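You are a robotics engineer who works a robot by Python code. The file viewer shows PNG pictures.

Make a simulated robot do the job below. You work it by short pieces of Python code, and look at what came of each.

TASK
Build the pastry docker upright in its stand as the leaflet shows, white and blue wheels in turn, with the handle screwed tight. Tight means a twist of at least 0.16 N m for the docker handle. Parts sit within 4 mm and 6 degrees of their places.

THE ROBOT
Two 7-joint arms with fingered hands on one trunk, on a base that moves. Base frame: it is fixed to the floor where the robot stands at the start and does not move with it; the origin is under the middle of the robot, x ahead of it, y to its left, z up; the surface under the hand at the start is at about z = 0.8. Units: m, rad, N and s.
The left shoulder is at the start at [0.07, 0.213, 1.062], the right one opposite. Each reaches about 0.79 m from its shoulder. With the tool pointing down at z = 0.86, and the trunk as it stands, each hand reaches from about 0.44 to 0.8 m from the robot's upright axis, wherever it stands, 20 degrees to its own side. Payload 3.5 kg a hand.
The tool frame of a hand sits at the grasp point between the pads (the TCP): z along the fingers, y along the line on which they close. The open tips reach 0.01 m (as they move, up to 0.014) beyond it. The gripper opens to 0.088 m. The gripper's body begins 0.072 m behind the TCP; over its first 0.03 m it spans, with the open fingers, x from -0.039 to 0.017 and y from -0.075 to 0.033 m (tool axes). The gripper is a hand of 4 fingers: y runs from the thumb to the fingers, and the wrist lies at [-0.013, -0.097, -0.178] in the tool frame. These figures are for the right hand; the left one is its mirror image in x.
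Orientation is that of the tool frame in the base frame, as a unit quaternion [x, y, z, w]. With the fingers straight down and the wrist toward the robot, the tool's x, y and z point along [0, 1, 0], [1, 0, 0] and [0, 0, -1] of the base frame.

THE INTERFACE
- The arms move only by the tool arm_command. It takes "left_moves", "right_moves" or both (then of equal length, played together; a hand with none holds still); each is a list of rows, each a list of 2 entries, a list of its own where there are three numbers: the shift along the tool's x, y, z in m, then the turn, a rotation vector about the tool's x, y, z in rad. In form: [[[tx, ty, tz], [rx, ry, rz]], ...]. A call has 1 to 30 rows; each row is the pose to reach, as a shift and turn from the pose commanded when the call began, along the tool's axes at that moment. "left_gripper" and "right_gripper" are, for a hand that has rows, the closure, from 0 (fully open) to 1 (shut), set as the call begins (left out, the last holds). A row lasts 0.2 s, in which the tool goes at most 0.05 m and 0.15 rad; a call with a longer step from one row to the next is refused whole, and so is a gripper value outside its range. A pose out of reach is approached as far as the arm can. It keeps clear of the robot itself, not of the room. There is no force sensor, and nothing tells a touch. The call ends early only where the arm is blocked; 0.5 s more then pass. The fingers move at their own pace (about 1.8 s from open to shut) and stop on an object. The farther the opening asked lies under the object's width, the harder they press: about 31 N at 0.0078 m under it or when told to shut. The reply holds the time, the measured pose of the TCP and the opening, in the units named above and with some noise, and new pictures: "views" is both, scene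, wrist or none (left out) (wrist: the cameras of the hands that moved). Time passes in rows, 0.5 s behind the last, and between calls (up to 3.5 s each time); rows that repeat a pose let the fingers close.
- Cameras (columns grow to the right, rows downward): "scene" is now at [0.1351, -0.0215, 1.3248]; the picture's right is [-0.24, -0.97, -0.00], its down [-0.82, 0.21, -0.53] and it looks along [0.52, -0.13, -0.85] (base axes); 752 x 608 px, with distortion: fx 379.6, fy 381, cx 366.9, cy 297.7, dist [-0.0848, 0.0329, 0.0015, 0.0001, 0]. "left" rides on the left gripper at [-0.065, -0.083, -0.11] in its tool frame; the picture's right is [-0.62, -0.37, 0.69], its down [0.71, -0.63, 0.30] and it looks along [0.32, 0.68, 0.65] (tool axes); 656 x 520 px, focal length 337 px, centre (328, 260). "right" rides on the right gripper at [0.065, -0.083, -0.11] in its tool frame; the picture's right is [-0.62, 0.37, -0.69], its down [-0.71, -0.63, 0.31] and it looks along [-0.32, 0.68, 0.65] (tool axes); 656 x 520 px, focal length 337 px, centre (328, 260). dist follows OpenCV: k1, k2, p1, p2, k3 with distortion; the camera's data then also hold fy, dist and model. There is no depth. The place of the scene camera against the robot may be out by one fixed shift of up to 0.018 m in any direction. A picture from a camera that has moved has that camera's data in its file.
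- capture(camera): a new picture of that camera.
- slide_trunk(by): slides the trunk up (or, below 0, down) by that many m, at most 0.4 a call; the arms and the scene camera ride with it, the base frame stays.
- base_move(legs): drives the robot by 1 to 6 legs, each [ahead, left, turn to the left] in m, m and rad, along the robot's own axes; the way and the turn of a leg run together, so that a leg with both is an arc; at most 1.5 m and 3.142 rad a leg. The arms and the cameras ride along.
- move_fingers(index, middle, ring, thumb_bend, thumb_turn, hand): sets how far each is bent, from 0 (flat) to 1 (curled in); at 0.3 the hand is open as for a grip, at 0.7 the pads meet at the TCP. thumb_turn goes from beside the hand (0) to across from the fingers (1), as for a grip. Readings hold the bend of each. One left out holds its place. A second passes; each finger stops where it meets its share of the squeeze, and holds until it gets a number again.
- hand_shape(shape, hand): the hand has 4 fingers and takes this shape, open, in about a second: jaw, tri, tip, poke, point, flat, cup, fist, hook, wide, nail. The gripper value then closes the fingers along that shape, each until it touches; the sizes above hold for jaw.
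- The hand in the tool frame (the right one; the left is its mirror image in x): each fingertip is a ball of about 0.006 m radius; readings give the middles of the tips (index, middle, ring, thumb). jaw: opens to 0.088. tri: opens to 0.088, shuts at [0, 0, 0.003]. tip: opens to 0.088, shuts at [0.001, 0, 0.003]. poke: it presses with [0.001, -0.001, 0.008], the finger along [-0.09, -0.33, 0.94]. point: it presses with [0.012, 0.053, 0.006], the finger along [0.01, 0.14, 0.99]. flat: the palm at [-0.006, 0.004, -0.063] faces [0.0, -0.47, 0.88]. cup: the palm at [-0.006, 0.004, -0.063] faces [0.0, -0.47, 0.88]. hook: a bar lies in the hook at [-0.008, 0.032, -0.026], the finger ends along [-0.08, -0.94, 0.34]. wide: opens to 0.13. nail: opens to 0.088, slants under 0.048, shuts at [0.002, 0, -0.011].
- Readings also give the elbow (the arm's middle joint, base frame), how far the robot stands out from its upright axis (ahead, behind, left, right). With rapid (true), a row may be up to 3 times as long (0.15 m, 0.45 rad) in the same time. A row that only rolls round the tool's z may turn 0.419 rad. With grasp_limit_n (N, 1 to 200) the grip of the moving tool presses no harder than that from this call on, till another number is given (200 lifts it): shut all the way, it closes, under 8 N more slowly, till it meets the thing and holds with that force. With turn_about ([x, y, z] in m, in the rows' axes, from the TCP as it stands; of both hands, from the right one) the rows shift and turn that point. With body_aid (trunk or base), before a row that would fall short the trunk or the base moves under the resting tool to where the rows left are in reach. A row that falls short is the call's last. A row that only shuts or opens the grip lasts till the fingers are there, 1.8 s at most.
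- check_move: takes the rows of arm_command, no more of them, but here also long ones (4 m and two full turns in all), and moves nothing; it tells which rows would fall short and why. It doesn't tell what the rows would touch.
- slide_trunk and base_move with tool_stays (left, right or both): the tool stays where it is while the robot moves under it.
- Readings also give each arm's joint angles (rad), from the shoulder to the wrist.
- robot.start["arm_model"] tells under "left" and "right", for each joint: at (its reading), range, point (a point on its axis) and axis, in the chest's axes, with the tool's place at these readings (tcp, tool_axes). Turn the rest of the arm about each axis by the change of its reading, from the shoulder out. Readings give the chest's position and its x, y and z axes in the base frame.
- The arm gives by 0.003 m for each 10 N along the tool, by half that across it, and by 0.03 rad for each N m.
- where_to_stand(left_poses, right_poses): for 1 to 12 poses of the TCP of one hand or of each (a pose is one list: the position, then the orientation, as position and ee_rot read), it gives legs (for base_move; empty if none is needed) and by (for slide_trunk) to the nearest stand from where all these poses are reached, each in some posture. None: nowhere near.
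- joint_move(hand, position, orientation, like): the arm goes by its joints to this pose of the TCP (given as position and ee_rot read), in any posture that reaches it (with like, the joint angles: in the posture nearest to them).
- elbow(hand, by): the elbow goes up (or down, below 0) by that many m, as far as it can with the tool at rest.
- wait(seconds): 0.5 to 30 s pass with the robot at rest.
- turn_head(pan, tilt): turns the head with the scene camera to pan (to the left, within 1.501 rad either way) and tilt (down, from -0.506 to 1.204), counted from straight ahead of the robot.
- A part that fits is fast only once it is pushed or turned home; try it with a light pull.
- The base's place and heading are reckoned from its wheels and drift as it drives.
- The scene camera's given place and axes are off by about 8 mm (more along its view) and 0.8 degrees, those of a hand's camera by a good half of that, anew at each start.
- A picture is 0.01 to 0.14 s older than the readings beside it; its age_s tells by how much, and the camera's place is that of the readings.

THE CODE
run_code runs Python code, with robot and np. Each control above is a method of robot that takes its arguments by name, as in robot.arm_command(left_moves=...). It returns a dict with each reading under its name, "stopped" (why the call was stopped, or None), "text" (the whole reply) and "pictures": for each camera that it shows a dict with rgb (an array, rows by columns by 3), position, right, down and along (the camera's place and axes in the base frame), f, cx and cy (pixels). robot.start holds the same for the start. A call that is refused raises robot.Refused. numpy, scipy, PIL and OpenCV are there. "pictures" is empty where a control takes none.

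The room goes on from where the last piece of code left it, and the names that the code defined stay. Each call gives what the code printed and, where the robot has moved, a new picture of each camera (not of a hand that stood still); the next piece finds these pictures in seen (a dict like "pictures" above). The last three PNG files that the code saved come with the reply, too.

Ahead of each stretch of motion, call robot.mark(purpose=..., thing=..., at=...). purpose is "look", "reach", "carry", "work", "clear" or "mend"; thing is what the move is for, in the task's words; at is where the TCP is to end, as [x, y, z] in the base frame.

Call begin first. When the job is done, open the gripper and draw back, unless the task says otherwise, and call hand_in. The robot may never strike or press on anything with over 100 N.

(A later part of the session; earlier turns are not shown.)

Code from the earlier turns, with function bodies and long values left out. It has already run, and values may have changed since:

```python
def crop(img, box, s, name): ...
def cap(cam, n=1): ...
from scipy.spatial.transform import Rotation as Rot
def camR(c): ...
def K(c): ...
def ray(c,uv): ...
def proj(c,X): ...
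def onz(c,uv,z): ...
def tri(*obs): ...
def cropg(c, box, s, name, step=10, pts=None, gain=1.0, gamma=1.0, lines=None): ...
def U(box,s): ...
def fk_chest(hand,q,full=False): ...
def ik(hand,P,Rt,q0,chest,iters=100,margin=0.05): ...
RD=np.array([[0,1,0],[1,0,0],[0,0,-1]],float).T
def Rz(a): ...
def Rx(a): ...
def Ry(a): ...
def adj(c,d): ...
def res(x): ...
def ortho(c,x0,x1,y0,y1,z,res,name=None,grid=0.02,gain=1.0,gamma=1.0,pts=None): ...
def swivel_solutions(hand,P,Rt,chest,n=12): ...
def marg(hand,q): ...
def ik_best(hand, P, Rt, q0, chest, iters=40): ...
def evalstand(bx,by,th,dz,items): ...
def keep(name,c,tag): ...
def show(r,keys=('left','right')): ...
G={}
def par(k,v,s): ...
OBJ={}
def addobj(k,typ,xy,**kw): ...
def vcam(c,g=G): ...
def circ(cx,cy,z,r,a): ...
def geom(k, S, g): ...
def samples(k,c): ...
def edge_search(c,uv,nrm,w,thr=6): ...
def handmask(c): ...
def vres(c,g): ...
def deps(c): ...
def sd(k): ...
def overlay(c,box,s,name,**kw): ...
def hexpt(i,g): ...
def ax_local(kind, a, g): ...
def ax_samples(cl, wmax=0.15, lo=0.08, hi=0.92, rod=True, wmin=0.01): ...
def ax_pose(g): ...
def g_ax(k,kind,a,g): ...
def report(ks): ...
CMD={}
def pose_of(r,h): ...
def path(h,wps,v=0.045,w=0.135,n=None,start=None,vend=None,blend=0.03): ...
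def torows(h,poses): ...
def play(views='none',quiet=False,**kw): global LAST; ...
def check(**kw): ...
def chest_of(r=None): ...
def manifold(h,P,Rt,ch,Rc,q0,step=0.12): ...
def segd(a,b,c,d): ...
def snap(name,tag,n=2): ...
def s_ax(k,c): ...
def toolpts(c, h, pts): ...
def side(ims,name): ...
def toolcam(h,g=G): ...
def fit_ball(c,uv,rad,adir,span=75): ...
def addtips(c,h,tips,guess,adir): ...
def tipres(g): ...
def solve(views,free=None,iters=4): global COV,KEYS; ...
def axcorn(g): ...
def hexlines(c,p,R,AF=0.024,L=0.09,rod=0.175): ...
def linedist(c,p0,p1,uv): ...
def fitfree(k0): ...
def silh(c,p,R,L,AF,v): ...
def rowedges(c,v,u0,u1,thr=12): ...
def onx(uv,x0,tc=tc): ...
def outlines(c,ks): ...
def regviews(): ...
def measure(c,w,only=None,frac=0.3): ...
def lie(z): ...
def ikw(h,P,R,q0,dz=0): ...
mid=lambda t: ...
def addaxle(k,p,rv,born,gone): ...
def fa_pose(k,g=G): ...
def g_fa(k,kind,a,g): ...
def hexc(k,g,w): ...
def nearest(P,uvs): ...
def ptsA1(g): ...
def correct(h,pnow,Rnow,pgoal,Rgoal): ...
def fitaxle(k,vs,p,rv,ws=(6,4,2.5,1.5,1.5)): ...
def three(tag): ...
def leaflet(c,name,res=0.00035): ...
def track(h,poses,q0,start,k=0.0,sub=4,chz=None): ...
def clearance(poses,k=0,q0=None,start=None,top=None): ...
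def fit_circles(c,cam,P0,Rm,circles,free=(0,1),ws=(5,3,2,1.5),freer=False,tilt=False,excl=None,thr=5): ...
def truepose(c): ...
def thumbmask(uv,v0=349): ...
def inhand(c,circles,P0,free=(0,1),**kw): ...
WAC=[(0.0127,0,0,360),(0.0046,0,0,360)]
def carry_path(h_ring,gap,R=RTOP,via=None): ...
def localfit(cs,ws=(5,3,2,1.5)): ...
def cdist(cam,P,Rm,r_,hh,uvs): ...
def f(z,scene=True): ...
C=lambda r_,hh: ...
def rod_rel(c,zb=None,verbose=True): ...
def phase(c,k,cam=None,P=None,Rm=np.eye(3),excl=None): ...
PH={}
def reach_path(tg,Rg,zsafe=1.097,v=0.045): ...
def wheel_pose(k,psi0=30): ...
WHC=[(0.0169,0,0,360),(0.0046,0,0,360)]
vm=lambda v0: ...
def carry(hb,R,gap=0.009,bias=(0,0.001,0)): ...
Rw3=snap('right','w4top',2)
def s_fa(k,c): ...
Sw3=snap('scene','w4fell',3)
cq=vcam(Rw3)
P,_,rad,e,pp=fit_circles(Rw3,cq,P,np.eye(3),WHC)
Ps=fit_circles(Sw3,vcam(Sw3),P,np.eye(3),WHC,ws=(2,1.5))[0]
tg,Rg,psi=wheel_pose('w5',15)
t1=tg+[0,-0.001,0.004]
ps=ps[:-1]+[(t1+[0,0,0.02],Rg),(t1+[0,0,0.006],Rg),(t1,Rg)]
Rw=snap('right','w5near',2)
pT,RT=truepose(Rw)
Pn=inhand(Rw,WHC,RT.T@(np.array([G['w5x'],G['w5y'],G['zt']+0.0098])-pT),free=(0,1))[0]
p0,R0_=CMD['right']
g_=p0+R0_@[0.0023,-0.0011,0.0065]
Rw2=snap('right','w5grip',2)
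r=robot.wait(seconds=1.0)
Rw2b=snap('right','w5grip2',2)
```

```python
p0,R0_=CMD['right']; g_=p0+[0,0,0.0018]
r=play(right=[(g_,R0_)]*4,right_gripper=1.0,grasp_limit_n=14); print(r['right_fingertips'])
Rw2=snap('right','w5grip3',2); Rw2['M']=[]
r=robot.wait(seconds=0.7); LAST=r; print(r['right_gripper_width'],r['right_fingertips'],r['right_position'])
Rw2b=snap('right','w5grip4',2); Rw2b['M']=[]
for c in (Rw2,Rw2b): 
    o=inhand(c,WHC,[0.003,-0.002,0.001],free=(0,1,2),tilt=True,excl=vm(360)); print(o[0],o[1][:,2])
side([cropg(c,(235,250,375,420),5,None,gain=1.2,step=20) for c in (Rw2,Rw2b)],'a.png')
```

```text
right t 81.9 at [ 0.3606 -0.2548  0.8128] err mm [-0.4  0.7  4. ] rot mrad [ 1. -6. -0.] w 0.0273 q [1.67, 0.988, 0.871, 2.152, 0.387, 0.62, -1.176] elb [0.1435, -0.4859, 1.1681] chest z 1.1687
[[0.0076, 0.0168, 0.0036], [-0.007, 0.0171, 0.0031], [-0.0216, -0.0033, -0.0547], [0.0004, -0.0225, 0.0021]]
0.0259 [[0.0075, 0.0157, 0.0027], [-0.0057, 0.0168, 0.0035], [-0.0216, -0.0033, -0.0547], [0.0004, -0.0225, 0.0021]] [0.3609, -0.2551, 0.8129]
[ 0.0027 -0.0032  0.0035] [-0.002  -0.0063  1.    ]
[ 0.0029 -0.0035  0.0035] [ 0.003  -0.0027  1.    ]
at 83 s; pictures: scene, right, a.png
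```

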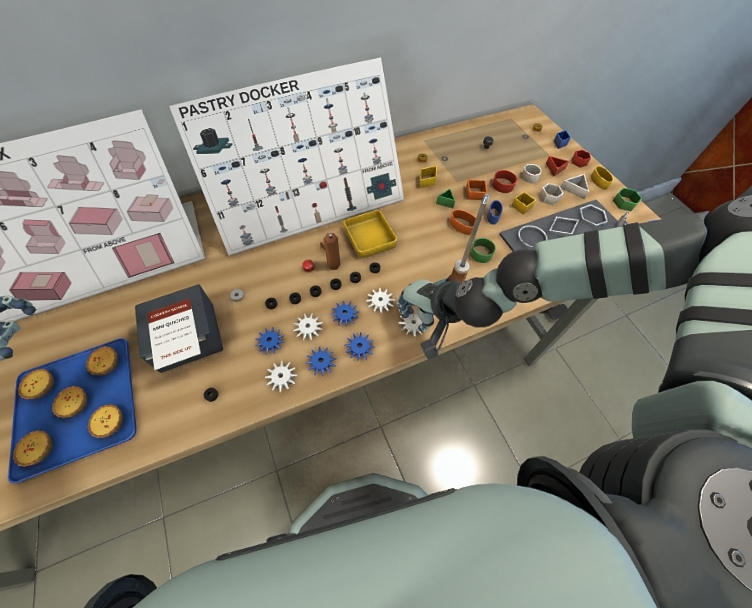

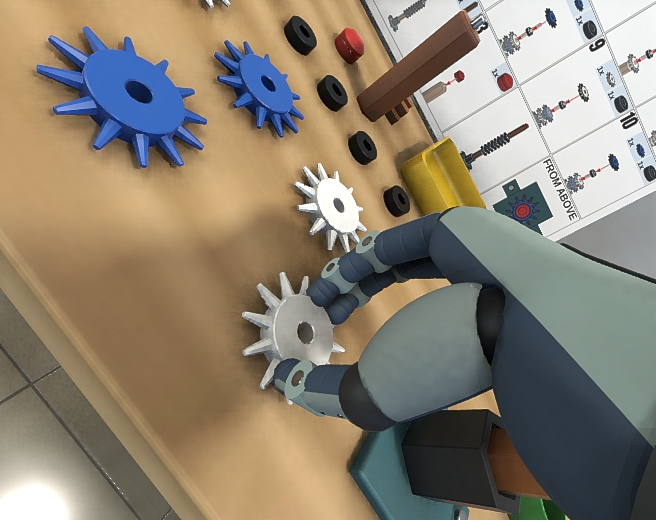

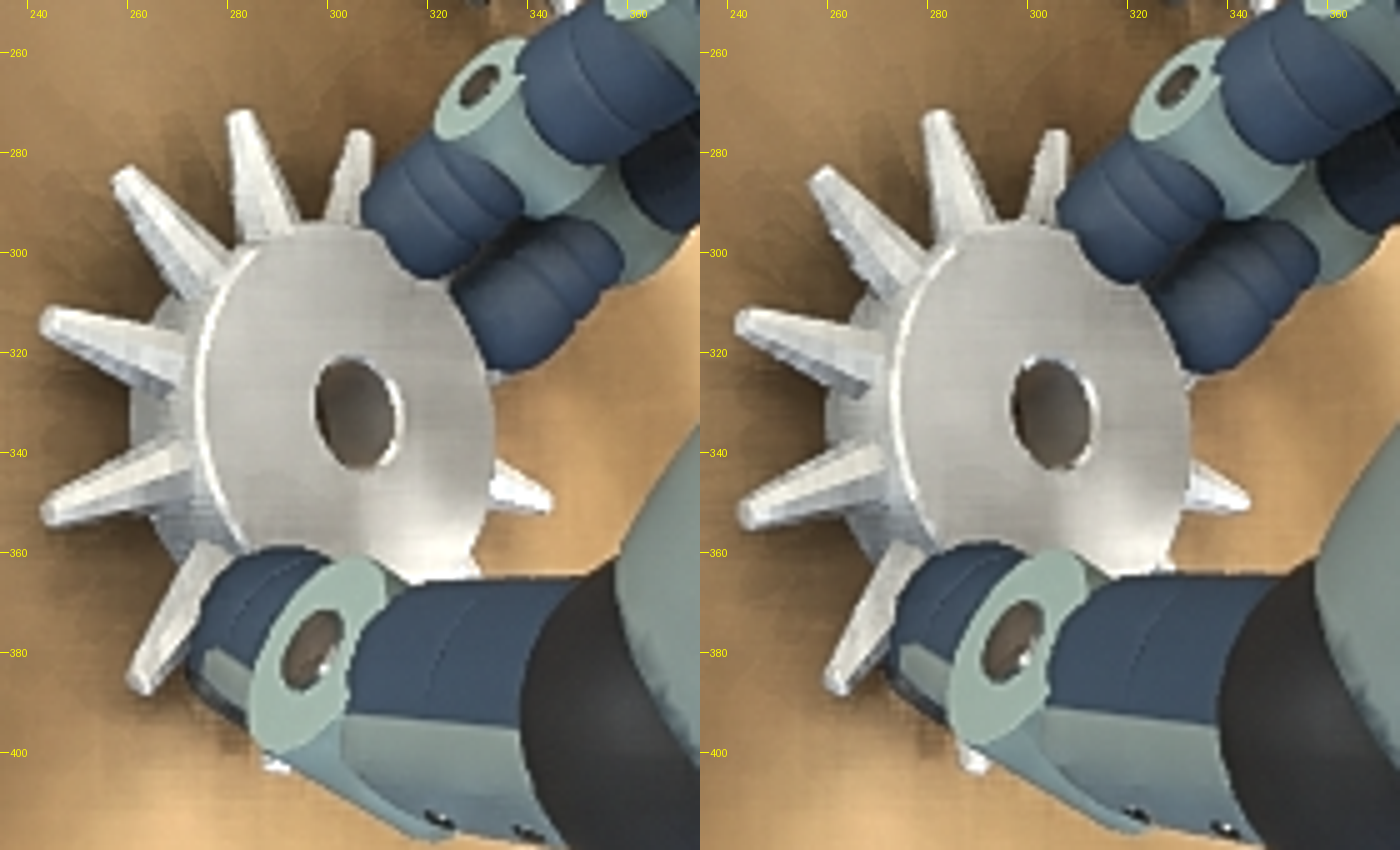

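```python
robot.mark(purpose='mend',thing='white wheel',at=[0.362,-0.253,0.83])
p0,R0_=CMD['right']; RN=Rz(PH['w5']+15)@RD
r=play(right=[(p0+[0,0,0.002],R0_)]*3+path('right',[((0.3618,-0.2545,0.835),RN)],v=0.012,start=(p0+[0,0,0.002],R0_)),right_gripper=0.4)
r=robot.hand_shape(hand='right',shape='nail'); LAST=r; print(r['right_fingertips'],r['right_bend'],r['right_gripper_width'])
r=play(right=[CMD['right']],right_gripper=0.46); print(r['right_fingertips'],r['right_bend'])
Rn=snap('right','nail',2); Rn['skip']=('wa1','wa2','A7','w5'); localfit([Rn]); Sn=snap('scene','nail',4); Sn['M']=[]
cropg(Rn,(200,210,440,450),5,'a.png',gain=1.4,step=20); cropg(Sn,(370,265,470,365),10,'b.png',gain=1.4,step=20)
```

```text
right t 84.4 at [ 0.3623 -0.2539  0.8366] err mm [0.5 0.6 1.6] rot mrad [-4.  1.  2.] w 0.0522 q [1.763, 1.028, 0.871, 2.173, 0.442, 0.487, -1.257] elb [0.1355, -0.4923, 1.1849] chest z 1.1687
[[0.0014, 0.0468, 0.0031], [-0.0069, -0.0028, -0.0384], [-0.0203, -0.0059, -0.0459], [0.0, -0.0503, 0.0008]] [0.32, 0.92, 0.95, 0.34, 0.98] 0.08
right t 86.9 at [ 0.3622 -0.254   0.8363] err mm [0.4 0.5 1.3] rot mrad [-4.  1.  2.] w 0.0477 q [1.763, 1.026, 0.871, 2.171, 0.442, 0.487, -1.257] elb [0.1355, -0.4923, 1.1849] chest z 1.1687
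[[0.0005, 0.0303, -0.011], [-0.0066, -0.0042, -0.0387], [-0.0203, -0.0059, -0.0459], [0.0001, -0.0302, -0.011]] [0.55, 0.93, 0.95, 0.38, 1.0]
at 87 s; pictures: scene, right, a.png, b.png
```

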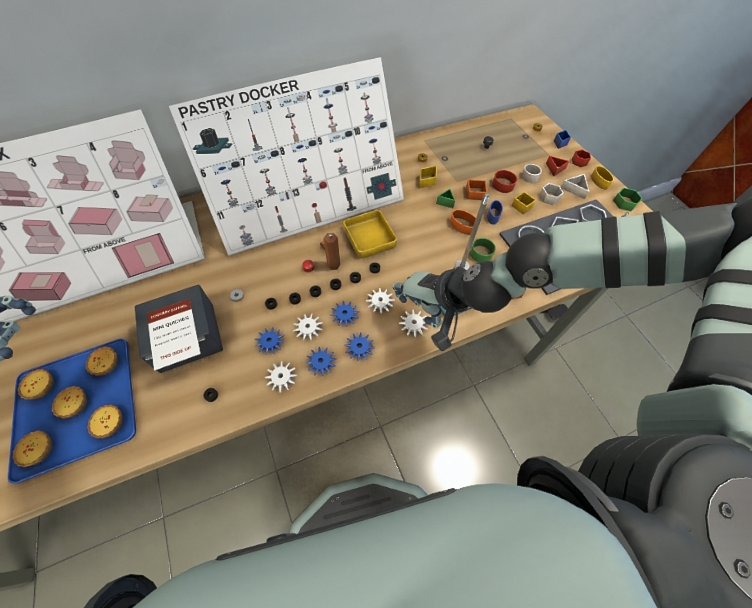

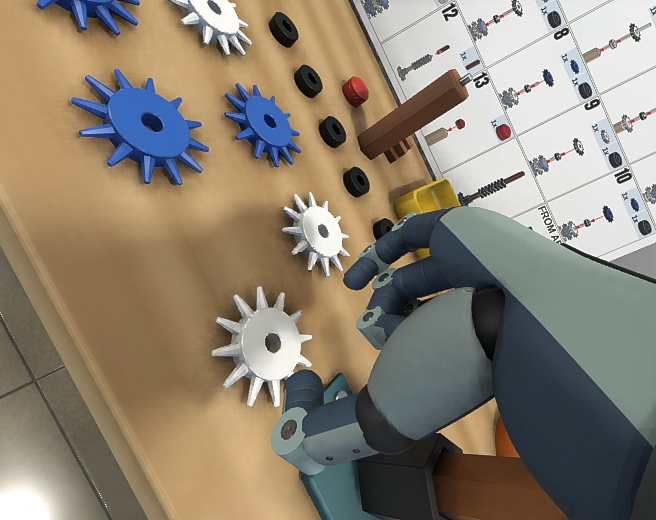

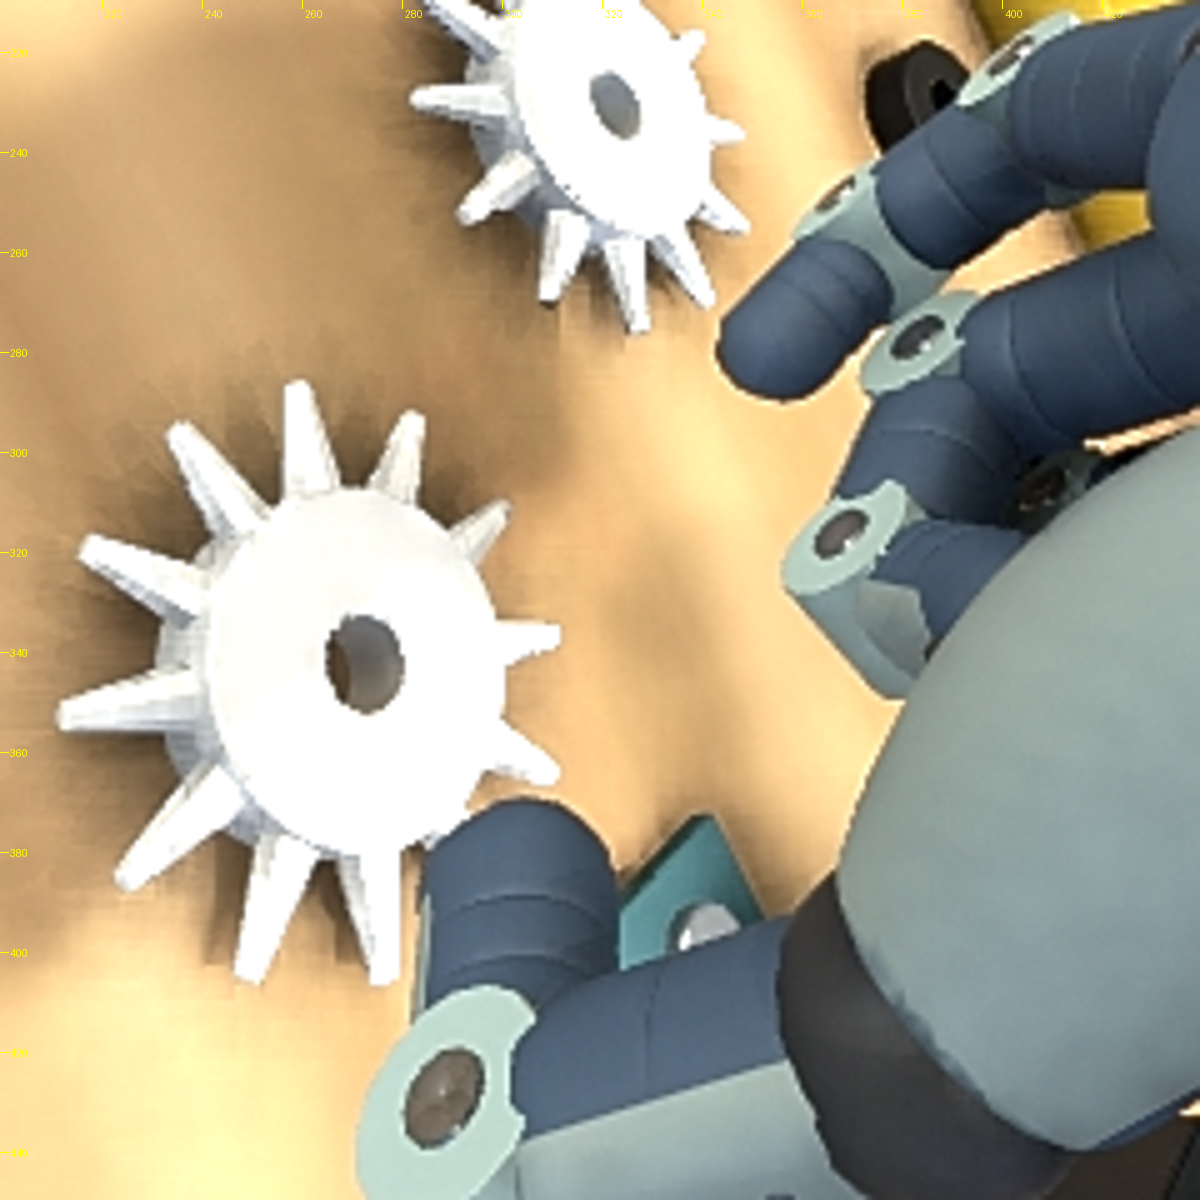

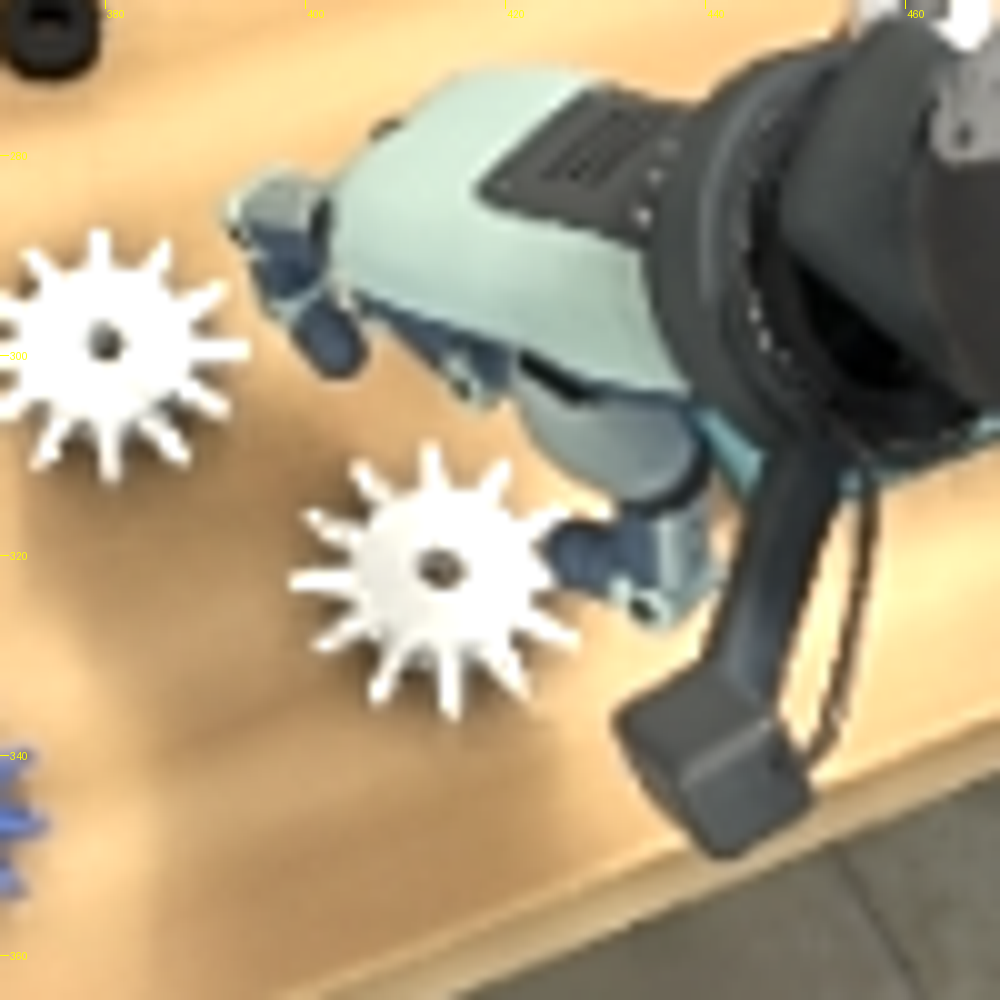

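```python
import inspect
print(CMD['right'])
print(WAC,WHC)
print(LAST.keys())
from PIL import Image
c=snap('right','Rn2',3)
Image.fromarray(c['rgb'].astype(np.uint8)).resize((1312,1040)).save('/tmp/rn.png')
print(c.keys())
```

```text
(array([ 0.3618, -0.2545,  0.835 ]), array([[-0.3689,  0.9295,  0.    ],
       [ 0.9295,  0.3689,  0.    ],
       [ 0.    ,  0.    , -1.    ]]))
[(0.0127, 0, 0, 360), (0.0046, 0, 0, 360)] [(0.0169, 0, 0, 360), (0.0046, 0, 0, 360)]
dict_keys(['stopped', 'text', 'time_s', 'left_position', 'left_ee_rot', 'left_gripper_width', 'left_shape', 'left_bend', 'left_fingertips', 'left_joint angles', 'left_elbow', 'right_position', 'right_ee_rot', 'right_gripper_width', 'right_shape', 'right_bend', 'right_fingertips', 'right_joint angles', 'right_elbow', "right joints allow a turn about the tool's z of", 'trunk travel left (down, up)', 'robot x, y, heading', 'stands out', 'chest position', 'chest axes', 'head pan, tilt', 'pictures'])
dict_keys(['position', 'right', 'down', 'along', 'f', 'cx', 'cy', 'age_s', 'rgb', 'name', 'epoch', 'tag', 'vid'])
at 87 s; pictures: rn.png
```

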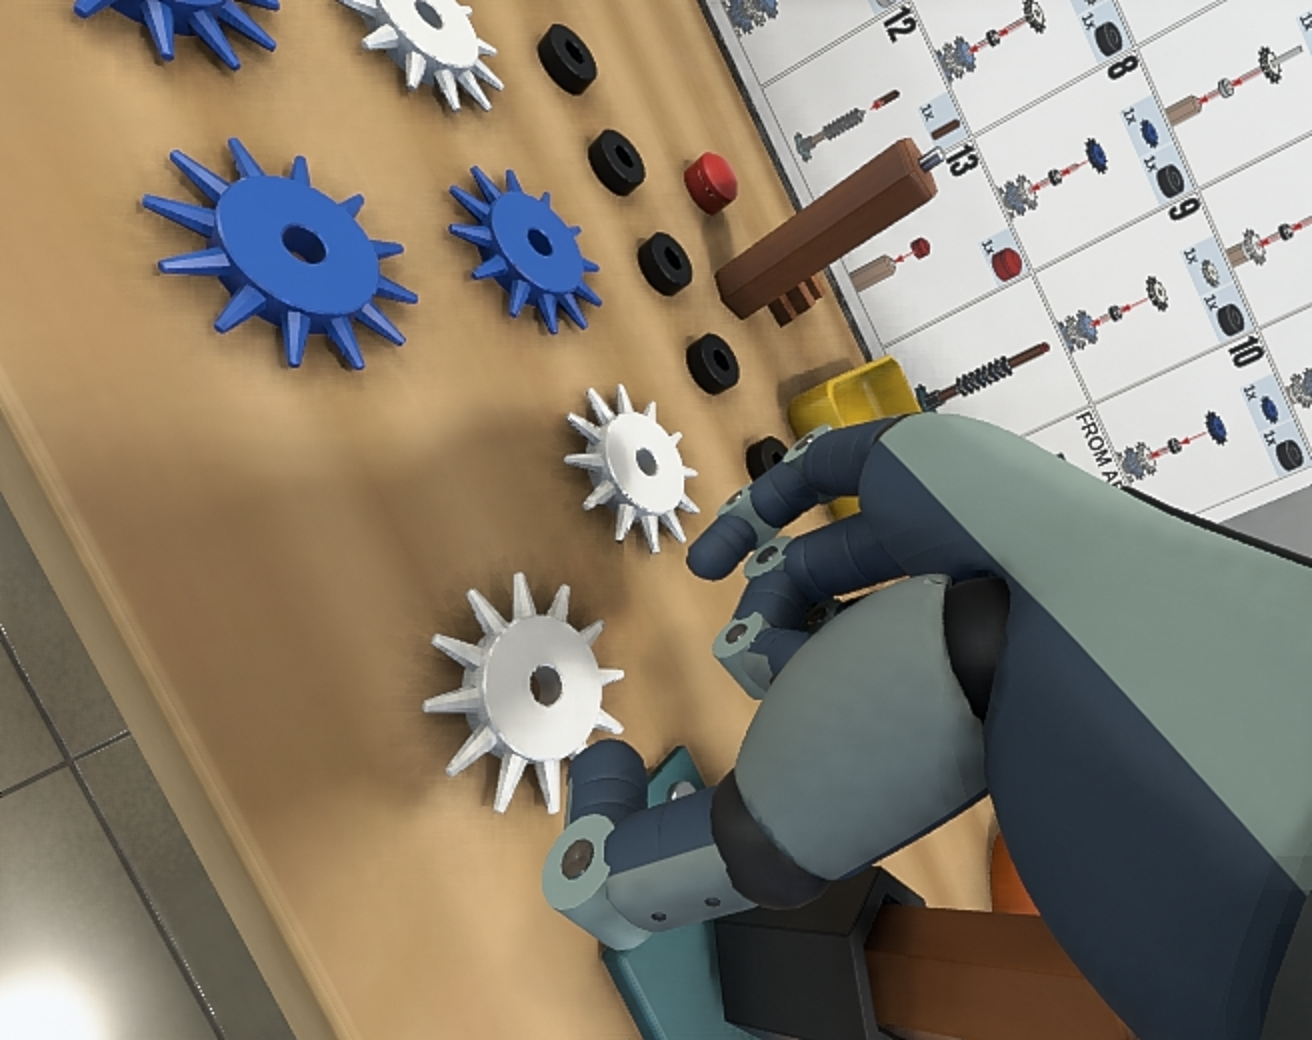

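```python
print(LAST['text'][:1800])
c['skip']=('wa1','wa2','w5','w4')
localfit([c]); pT,RT=truepose(c); print(pT,Rot.from_matrix(RT@RN.T).as_rotvec())
q=vcam(c)
P,_,rad,e,pp=fit_circles(c,q,[G['w5x'],G['w5y'],G['zt']+0.0102],np.eye(3),WHC,free=(0,1))
print(P,e,phase(c,'w5',P=P-[0,0,0.005]))
print('tool',RT.T@(P-pT))
cropg(c,(190,240,400,480),5,'/tmp/a.png',pts=pp)
print(G)
```

```text
.float64(-0.3468110642502603), 'A4z': np.float64(0.9375315053063693), 'A4p': np.float64(-0.03), 'A4q': np.float64(-0.025), 'A4a': np.float64(0.03), 'v42_0': np.float64(0.0), 'v42_1': np.float64(0.0), 'v42_2': np.float64(0.0), 'v42_3': np.float64(0.0), 'v42_4': np.float64(0.0), 'v42_5': np.float64(0.0), 'v43_0': np.float64(0.0), 'v43_1': np.float64(0.0), 'v43_2': np.float64(0.0), 'v43_3': np.float64(0.0), 'v43_4': np.float64(0.0), 'v43_5': np.float64(0.0), 'v44_0': np.float64(0.0), 'v44_1': np.float64(0.0), 'v44_2': np.float64(0.0), 'v44_3': np.float64(0.0), 'v44_4': np.float64(0.0), 'v44_5': np.float64(0.0), 'A5x': np.float64(0.37963933910957404), 'A5y': np.float64(-0.34602308124174813), 'A5z': np.float64(0.9330743092449418), 'A5p': np.float64(-0.043), 'A5q': np.float64(-0.041), 'A5a': np.float64(0.005), 'v45_0': np.float64(0.0), 'v45_1': np.float64(0.0), 'v45_2': np.float64(0.0), 'v45_3': np.float64(0.0), 'v45_4': np.float64(0.0), 'v45_5': np.float64(0.0), 'v46_0': np.float64(0.0), 'v46_1': np.float64(0.0), 'v46_2': np.float64(0.0), 'v46_3': np.float64(0.0), 'v46_4': np.float64(0.0), 'v46_5': np.float64(0.0), 'v47_0': np.float64(0.0), 'v47_1': np.float64(0.0), 'v47_2': np.float64(0.0), 'v47_3': np.float64(0.0), 'v47_4': np.float64(0.0), 'v47_5': np.float64(0.0), 'v48_0': np.float64(0.0), 'v48_1': np.float64(0.0), 'v48_2': np.float64(0.0), 'v48_3': np.float64(0.0), 'v48_4': np.float64(0.0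), 'v48_5': np.float64(0.0), 'v49_0': np.float64(0.0), 'v49_1': np.float64(0.0), 'v49_2': np.float64(0.0), 'v49_3': np.float64(0.0), 'v49_4': np.float64(0.0), 'v49_5': np.float64(0.0), 'v50_0': np.float64(0.0), 'v50_1': np.float64(0.0), 'v50_2': np.float64(0.0), 'v50_3': np.float64(0.0), 'v50_4': np.float64(0.0), 'v50_5': np.float64(0.0), 'A6x': np.float64(0.3832723355725355), 'A6y': np.float64(-0.3498110642502603), 'A6z': np.float64(0.8942315053063693), 'A6p': np.float64(-0.01), 'A6q': np.float64(-0.01), 'A6a': np.float64(0.0), 'v51_0': np.float64(0.0006965114410592231), 'v51_1': np.float64(0.0003717632440931283), 'v51_2': np.float64(0.00023572246251028826), 'v51_3': np.float64(-0.0003248942971821647), 'v51_4': np.float64(0.0009655159494346739), 'v51_5': np.float64(-0.0009064808520907556), 'v52_0': np.float64(0.0), 'v52_1': np.float64(0.0), 'v52_2': np.float64(0.0), 'v52_3': np.float64(0.0), 'v52_4': np.float64(0.0), 'v52_5': np.float64(0.0), 'v53_0': np.float64(2.906854832167585e-06), 'v53_1': np.float64(1.9082423920386192e-05), 'v53_2': np.float64(0.00014694729808949607), 'v53_3': np.float64(-0.00012326953917973383), 'v53_4': np.float64(6.767380239961129e-05), 'v53_5': np.float64(0.00010920306644084011), 'A7x': np.float64(0.38312054169261067), 'A7y': np.float64(-0.3499328801461772), 'A7z': np.float64(0.8962449760879672), 'A7p': np.float64(0.0009057374169074017), 'A7q': np.float64(-0.001027573431974304), 'A7a': np.float64(-0.0029864194002541585), 'v54_0': np.float64(-0.0008771604262434341), 'v54_1': np.float64(0.000680382904697823), 'v54_2': np.float64(0.0006282319498447942), 'v54_3': np.float64(-0.00036514765098468247), 'v54_4': np.float64(-0.0004290885887542985), 'v54_5': np.float64(-1.880111471014037e-05), 'v55_0': np.float64(-0.0009196381710094413), 'v55_1': np.float64(0.0009478316480514719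), 'v55_2': np.float64(0.000831687243561631), 'v55_3': np.float64(-0.0004483899286260246), 'v55_4': np.float64(-0.0004637325346067032), 'v55_5': np.float64(1.4912239037539763e-05), 'v56_0': np.float64(-0.0006524870752371955), 'v56_1': np.float64(0.00032935413382390337), 'v56_2': np.float64(-0.0012704907008462838), 'v56_3': np.float64(-0.0009954563685842992), 'v56_4': np.float64(0.00096247595541057), 'v56_5': np.float64(-0.0014771514318912427), 'v57_0': np.float64(-0.0001055191828338018), 'v57_1': np.float64(-9.442295770924082e-05), 'v57_2': np.float64(8.446340670277276e-05), 'v57_3': np.float64(-0.0002271419151414262), 'v57_4': np.float64(0.0002340447558246537), 'v57_5': np.float64(2.9847156301748244e-05), 'v58_0': np.float64(-0.0006389285150872117), 'v58_1': np.float64(0.00023401849139171145), 'v58_2': np.float64(-0.0013562681275944505), 'v58_3': np.float64(-0.0011508504854621769), 'v58_4': np.float64(0.0008129616041428026), 'v58_5': np.float64(-0.0013749914400971457), 'v59_0': np.float64(-8.90305252450991e-05), 'v59_1': np.float64(-3.351348617592149e-05), 'v59_2': np.float64(3.6305670275595226e-05), 'v59_3': np.float64(-0.00015016505451840299), 'v59_4': np.float64(6.744249953917227e-05), 'v59_5': np.float64(0.00012599957671798675), 'v60_0': np.float64(-0.0013333142124866255), 'v60_1': np.float64(-0.0002424553342855723), 'v60_2': np.float64(-6.229475574702857e-05), 'v60_3': np.float64(-0.0011269189164439559), 'v60_4': np.float64(0.0009722554146568353), 'v60_5': np.float64(0.0011420222307798977), 'v61_0': np.float64(-7.09999191729836e-05), 'v61_1': np.float64(1.136011233532058e-05), 'v61_2': np.float64(1.1925786785595371e-05), 'v61_3': np.float64(-8.313798083900038e-05), 'v61_4': np.float64(5.9173734172934006e-05), 'v61_5': np.float64(0.0002595307607991533), 'v62_0': np.float64(-0.00022634143215428487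), 'v62_1': np.float64(-0.0001692630892294093), 'v62_2': np.float64(0.0004876537337822592), 'v62_3': np.float64(5.084793169620462e-05), 'v62_4': np.float64(0.002371347168977557), 'v62_5': np.float64(0.00216585419178217), 'v63_0': 0.0, 'v63_1': 0.0, 'v63_2': 0.0, 'v63_3': 0.0, 'v63_4': 0.0, 'v63_5': 0.0, 'v64_0': 0.0, 'v64_1': 0.0, 'v64_2': 0.0, 'v64_3': 0.0, 'v64_4': 0.0, 'v64_5': 0.0, 'v65_0': np.float64(0.0003018562691592925), 'v65_1': np.float64(-0.00032709806394867297), 'v65_2': np.float64(-0.0005807553118048258), 'v65_3': np.float64(-0.0019831737866507506), 'v65_4': np.float64(-0.0007676909400346596), 'v65_5': np.float64(0.0012835651419271811), 'v66_0': np.float64(0.0005295358669402877), 'v66_1': np.float64(-0.0011999422740683937), 'v66_2': np.float64(-0.00031877204821917213), 'v66_3': np.float64(-0.001010990951780903), 'v66_4': np.float64(-0.0007739500830298754), 'v66_5': np.float64(0.001395922741391626), 'v67_0': np.float64(-0.00038554287488206084), 'v67_1': np.float64(0.0003386714473056952), 'v67_2': np.float64(0.00033922661327621164), 'v67_3': np.float64(-0.00013573562401636682), 'v67_4': np.float64(0.0010533161523529502), 'v67_5': np.float64(-0.0006079938346449655), 'v68_0': np.float64(-3.215769558032535e-05), 'v68_1': np.float64(-4.503746938604681e-05), 'v68_2': np.float64(1.5578125038030022e-05), 'v68_3': np.float64(-0.00016819566891371603), 'v68_4': np.float64(9.076401240159939e-05), 'v68_5': np.float64(0.00024169916260731813), 'w5x': 0.36179863871547746, 'w5y': -0.2532820194304073, 'v69_0': np.float64(0.0010852467088367365), 'v69_1': np.float64(-0.0003148569831185556), 'v69_2': np.float64(-0.0005507015705069509), 'v69_3': np.float64(-0.0010187296041417081), 'v69_4': np.float64(-0.0007319094509607287), 'v69_5': np.float64(-0.00013730094298483866), 'v70_0': np.float64(0.0004712548913972646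), 'v70_1': np.float64(0.0003451796140400681), 'v70_2': np.float64(-0.00030194245806097704), 'v70_3': np.float64(-0.0012591587253132181), 'v70_4': np.float64(-0.0007422786896508218), 'v70_5': np.float64(0.0011299314586811994), 'v71_0': 0.0, 'v71_1': 0.0, 'v71_2': 0.0, 'v71_3': 0.0, 'v71_4': 0.0, 'v71_5': 0.0, 'v72_0': 0.0, 'v72_1': 0.0, 'v72_2': 0.0, 'v72_3': 0.0, 'v72_4': 0.0, 'v72_5': 0.0, 'v73_0': 0.0, 'v73_1': 0.0, 'v73_2': 0.0, 'v73_3': 0.0, 'v73_4': 0.0, 'v73_5': 0.0, 'v74_0': np.float64(0.0006781084181913024), 'v74_1': np.float64(0.0008018543976827946), 'v74_2': np.float64(-0.0002619000366542437), 'v74_3': np.float64(-0.0019501256532147104), 'v74_4': np.float64(-1.0602344254715347e-05), 'v74_5': np.float64(-0.0014494587537898132), 'v75_0': 0.0, 'v75_1': 0.0, 'v75_2': 0.0, 'v75_3': 0.0, 'v75_4': 0.0, 'v75_5': 0.0, 'v76_0': np.float64(0.0006775919456250129), 'v76_1': np.float64(0.0008026416054326885), 'v76_2': np.float64(-0.000266068691491535), 'v76_3': np.float64(-0.001953619195244628), 'v76_4': np.float64(-5.490851674304111e-06), 'v76_5': np.float64(-0.0014457484742129909)}
at 87 s; pictures: a.png
```

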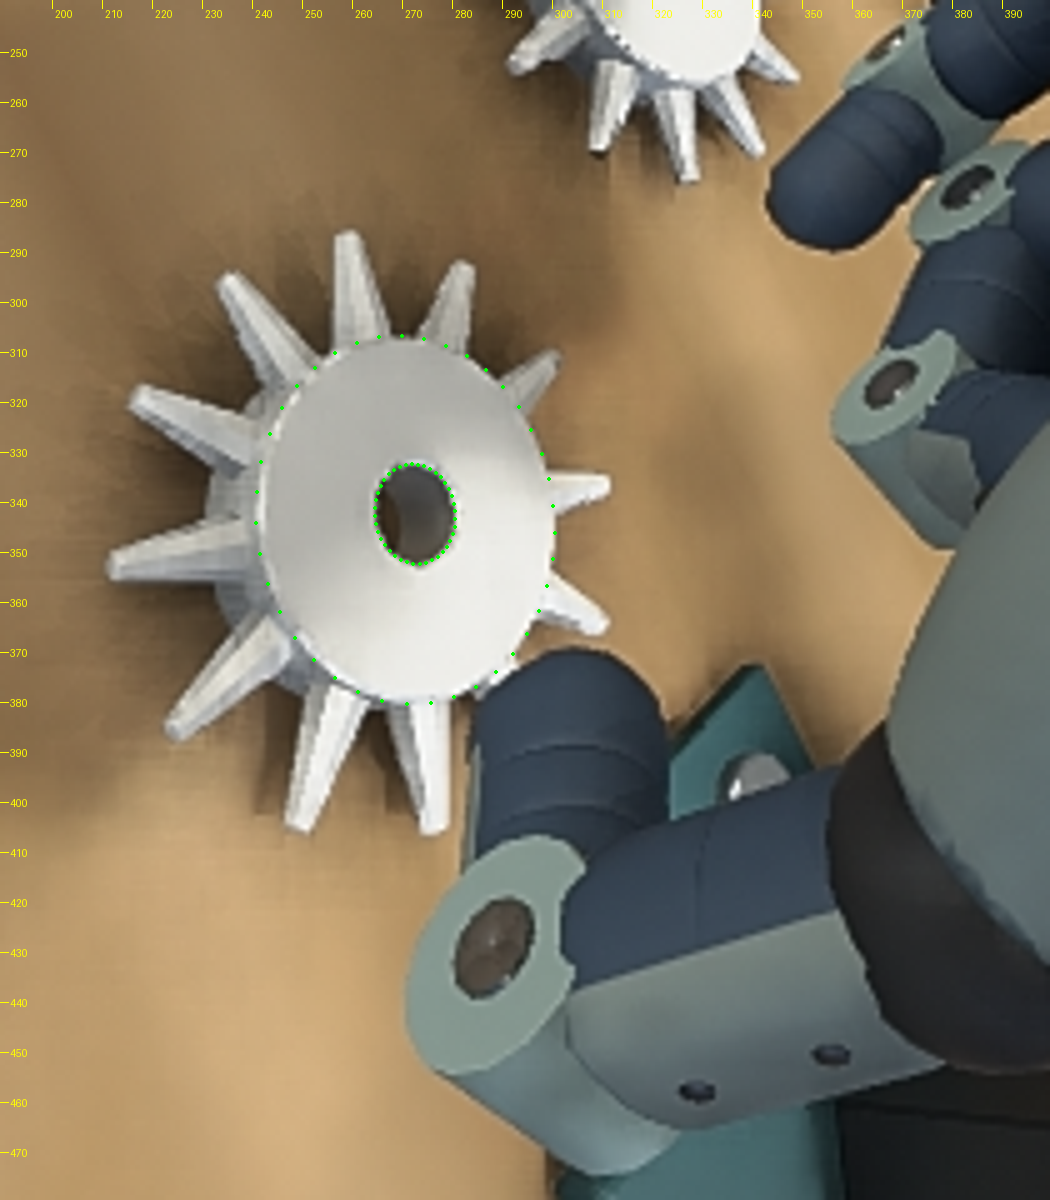

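```python
print(LAST['right_fingertips'],LAST['right_bend'],LAST['right_position'],LAST['right_gripper_width'])
print(pT,Rot.from_matrix(RT@RN.T).as_rotvec())
print(P,e,phase(c,'w5',P=P-[0,0,0.005]))
print('tool',RT.T@(P-pT))
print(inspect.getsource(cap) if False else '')
print(LAST['text'][:1500])
```

```text
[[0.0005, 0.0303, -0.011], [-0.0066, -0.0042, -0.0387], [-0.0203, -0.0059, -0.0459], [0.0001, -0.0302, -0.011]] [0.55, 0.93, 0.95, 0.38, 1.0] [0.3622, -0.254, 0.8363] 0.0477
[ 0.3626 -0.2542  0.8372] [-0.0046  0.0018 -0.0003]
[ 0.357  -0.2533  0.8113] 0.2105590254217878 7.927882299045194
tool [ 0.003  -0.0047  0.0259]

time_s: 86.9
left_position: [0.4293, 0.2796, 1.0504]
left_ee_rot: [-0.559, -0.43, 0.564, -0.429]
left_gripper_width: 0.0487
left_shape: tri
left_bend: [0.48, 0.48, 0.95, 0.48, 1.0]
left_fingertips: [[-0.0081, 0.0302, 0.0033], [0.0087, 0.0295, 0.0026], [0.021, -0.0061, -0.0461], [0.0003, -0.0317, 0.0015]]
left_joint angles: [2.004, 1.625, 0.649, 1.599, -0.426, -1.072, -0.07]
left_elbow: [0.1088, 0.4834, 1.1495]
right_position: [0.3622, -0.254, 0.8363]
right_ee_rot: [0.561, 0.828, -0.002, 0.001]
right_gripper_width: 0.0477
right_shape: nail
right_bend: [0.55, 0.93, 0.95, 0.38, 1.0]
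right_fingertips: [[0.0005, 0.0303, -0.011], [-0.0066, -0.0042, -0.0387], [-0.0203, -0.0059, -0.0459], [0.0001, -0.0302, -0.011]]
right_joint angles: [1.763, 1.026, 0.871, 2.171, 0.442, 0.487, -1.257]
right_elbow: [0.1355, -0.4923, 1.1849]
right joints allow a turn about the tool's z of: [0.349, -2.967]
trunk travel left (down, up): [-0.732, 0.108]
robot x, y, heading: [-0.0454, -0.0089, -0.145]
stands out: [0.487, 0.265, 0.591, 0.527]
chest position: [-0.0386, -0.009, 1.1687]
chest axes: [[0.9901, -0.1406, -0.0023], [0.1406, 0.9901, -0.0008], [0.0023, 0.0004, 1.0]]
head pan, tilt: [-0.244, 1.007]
at 87 s; pictures: none, as the robot has not moved
```

```python
G['w5x'],G['w5y']=P[:2]; PH['w5']=7.9
RN=Rz(22.9)@RD
tg=np.array([0.3575,-0.2536,0.808])
robot.mark(purpose='reach',thing='white wheel',at=[0.357,-0.2535,0.797])
r=play(right=path('right',[(tg+[0,0,0.012],RN),(tg,RN)],n=3,blend=0.004))
c=snap('right','Rn3',2); c['skip']=('wa1','wa2','w5','w4')
localfit([c]); pT,RT=truepose(c); print(pT,Rot.from_matrix(RT@RN.T).as_rotvec())
q=vcam(c)
P,_,rad,e,pp=fit_circles(c,q,[G['w5x'],G['w5y'],G['zt']+0.0102],np.eye(3),[WHC[1]],free=(0,1))
print(P,e,'tool',RT.T@(P-pT))
cropg(c,(220,220,440,460),5,'/tmp/a.png',pts=pp)
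```

```text
right t 87.9 at [ 0.3564 -0.2545  0.8069] err mm [-1.1 -0.9 -1.1] rot mrad [-4.  1. -3.] w 0.0474 q [1.658, 1.019, 0.864, 2.129, 0.339, 0.506, -1.36] elb [0.1365, -0.4908, 1.1653] chest z 1.169
[ 0.357  -0.2537  0.8088] [-0.0052  0.0039 -0.0037]
[ 0.3566 -0.2531  0.8113] 0.22738637630656452 tool [ 0.0007 -0.0001 -0.0024]
at 88 s; pictures: scene, right, a.png
```

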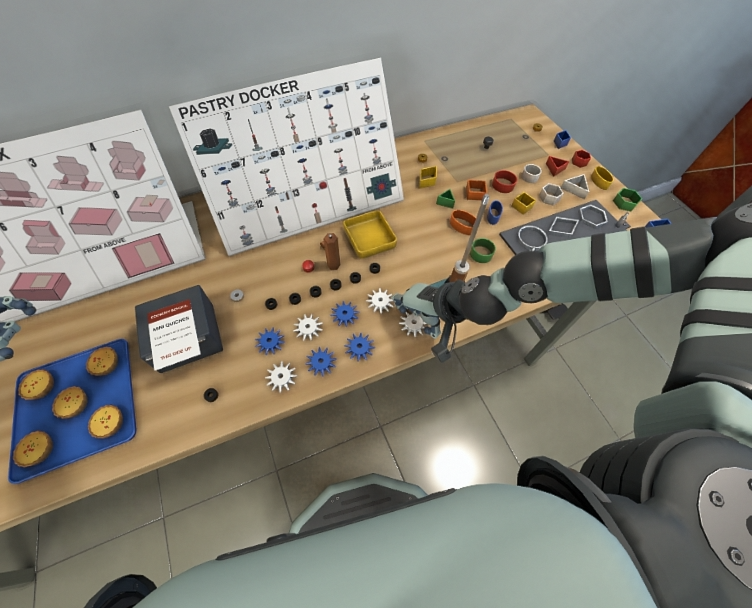

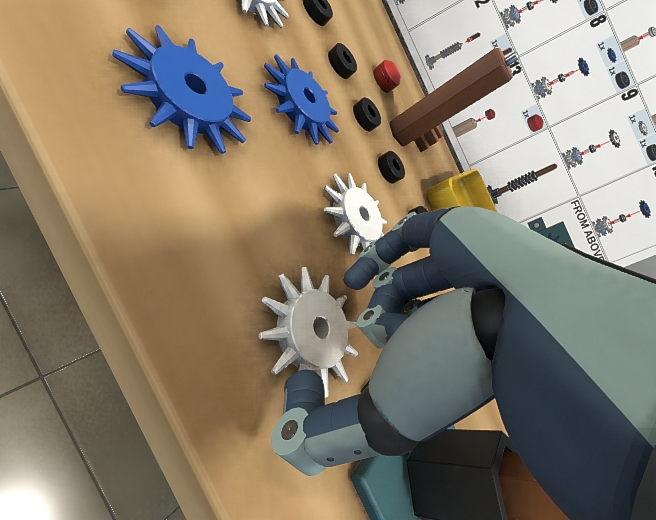

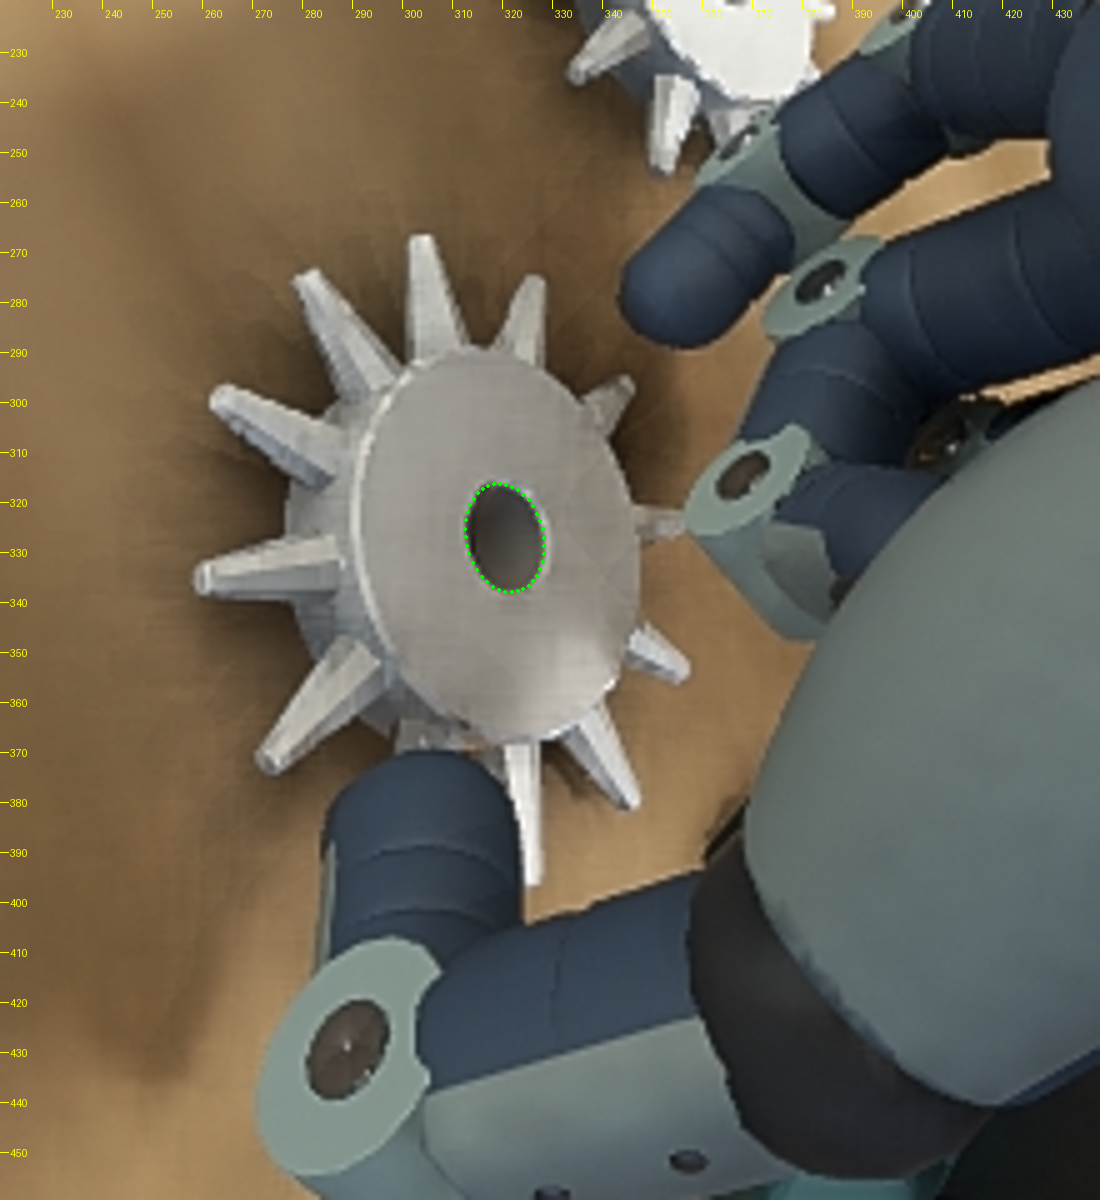

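```python
tg=np.array([0.3573,-0.2533,0.7955])
r=play(right=[(tg+[0,0,0.005],RN),(tg+[0,0,0.0015],RN),(tg,RN)])
print(r['right_fingertips'])
c=snap('right','Rn4',2); c['skip']=('wa1','wa2','w5','w4')
localfit([c]); pT,RT=truepose(c); print(pT,Rot.from_matrix(RT@RN.T).as_rotvec())
q=vcam(c)
P,_,rad,e,pp=fit_circles(c,q,[G['w5x'],G['w5y'],G['zt']+0.0102],np.eye(3),[WHC[1]],free=(0,1))
print(P,e,'tool',RT.T@(P-pT))
cropg(c,(240,220,460,460),5,'/tmp/a.png',pts=pp,gain=1.3)
```

```text
right t 88.7 at [ 0.3575 -0.2537  0.7969] err mm [ 0.2 -0.4  1.4] rot mrad [-4.  1. -3.] w 0.0474 q [1.623, 1.005, 0.853, 2.101, 0.291, 0.51, -1.388] elb [0.1413, -0.487, 1.1589] chest z 1.169
[[-0.0006, 0.0297, -0.0112], [-0.0077, -0.0029, -0.0383], [-0.0203, -0.0059, -0.0459], [0.0001, -0.0302, -0.011]]
[ 0.3575 -0.2536  0.7971] [-0.0028  0.0018 -0.0047]
[ 0.3563 -0.2529  0.8113] 0.29489127931516756 tool [ 0.001  -0.0009 -0.0141]
at 89 s; pictures: scene, right, a.png
```

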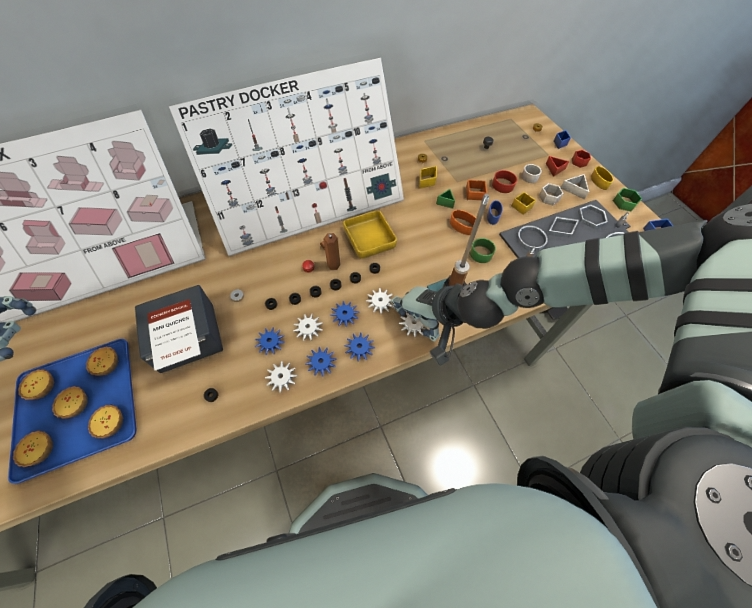

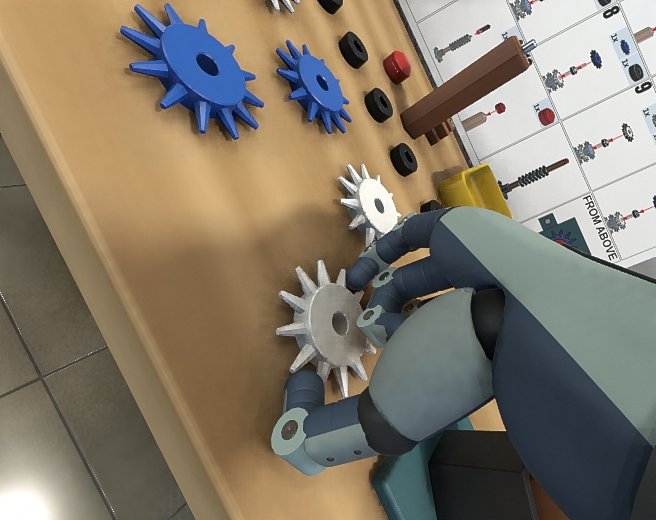

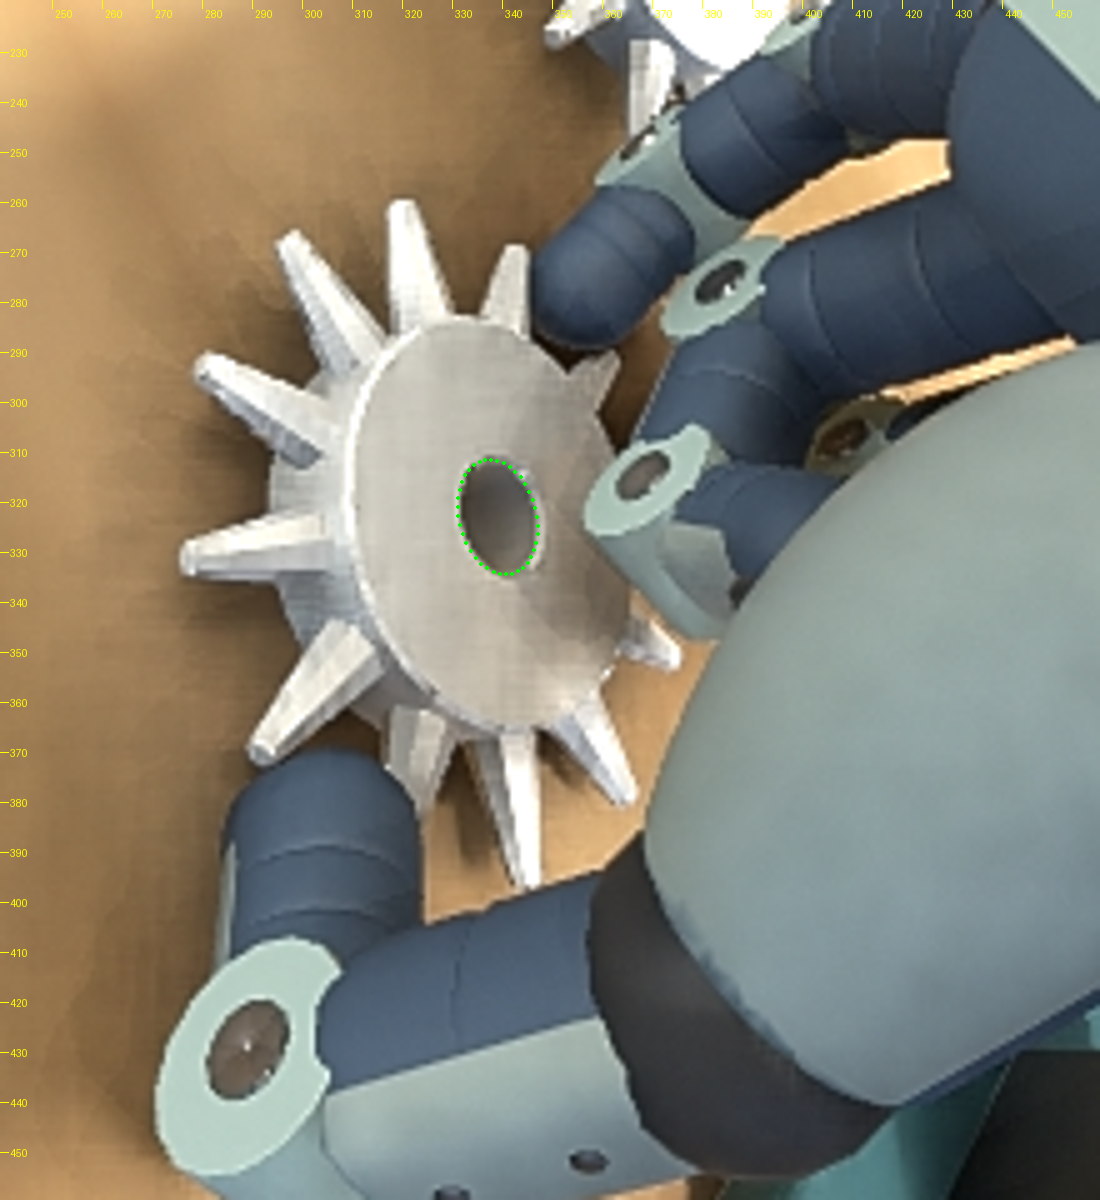

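```python
r=play(right=[CMD['right']]*3,right_gripper=1.0,grasp_limit_n=4)
print(r['right_fingertips'],r['right_bend'])
c=snap('right','Rn5',1)
P,_,rad,e,pp=inhand(c,[WHC[1]],[0.001,-0.001,-0.014],free=(0,1))
print(P,e)
cropg(c,(240,220,460,460),5,'/tmp/a.png',pts=pp,gain=1.3)
```

```text
right t 89.8 at [ 0.3577 -0.254   0.7968] err mm [ 0.4 -0.7  1.3] rot mrad [-4.  1. -3.] w 0.0366 q [1.623, 1.004, 0.853, 2.1, 0.29, 0.508, -1.388] elb [0.1413, -0.487, 1.1589] chest z 1.1691
[[0.0004, 0.0238, -0.0098], [-0.0077, -0.0029, -0.0383], [-0.0203, -0.0059, -0.0459], [0.0006, -0.0257, -0.0113]] [0.62, 0.93, 0.95, 0.4, 1.0]
[ 0.0015 -0.0016 -0.014 ] 0.29729369574973014
at 90 s; pictures: scene, right, a.png
```

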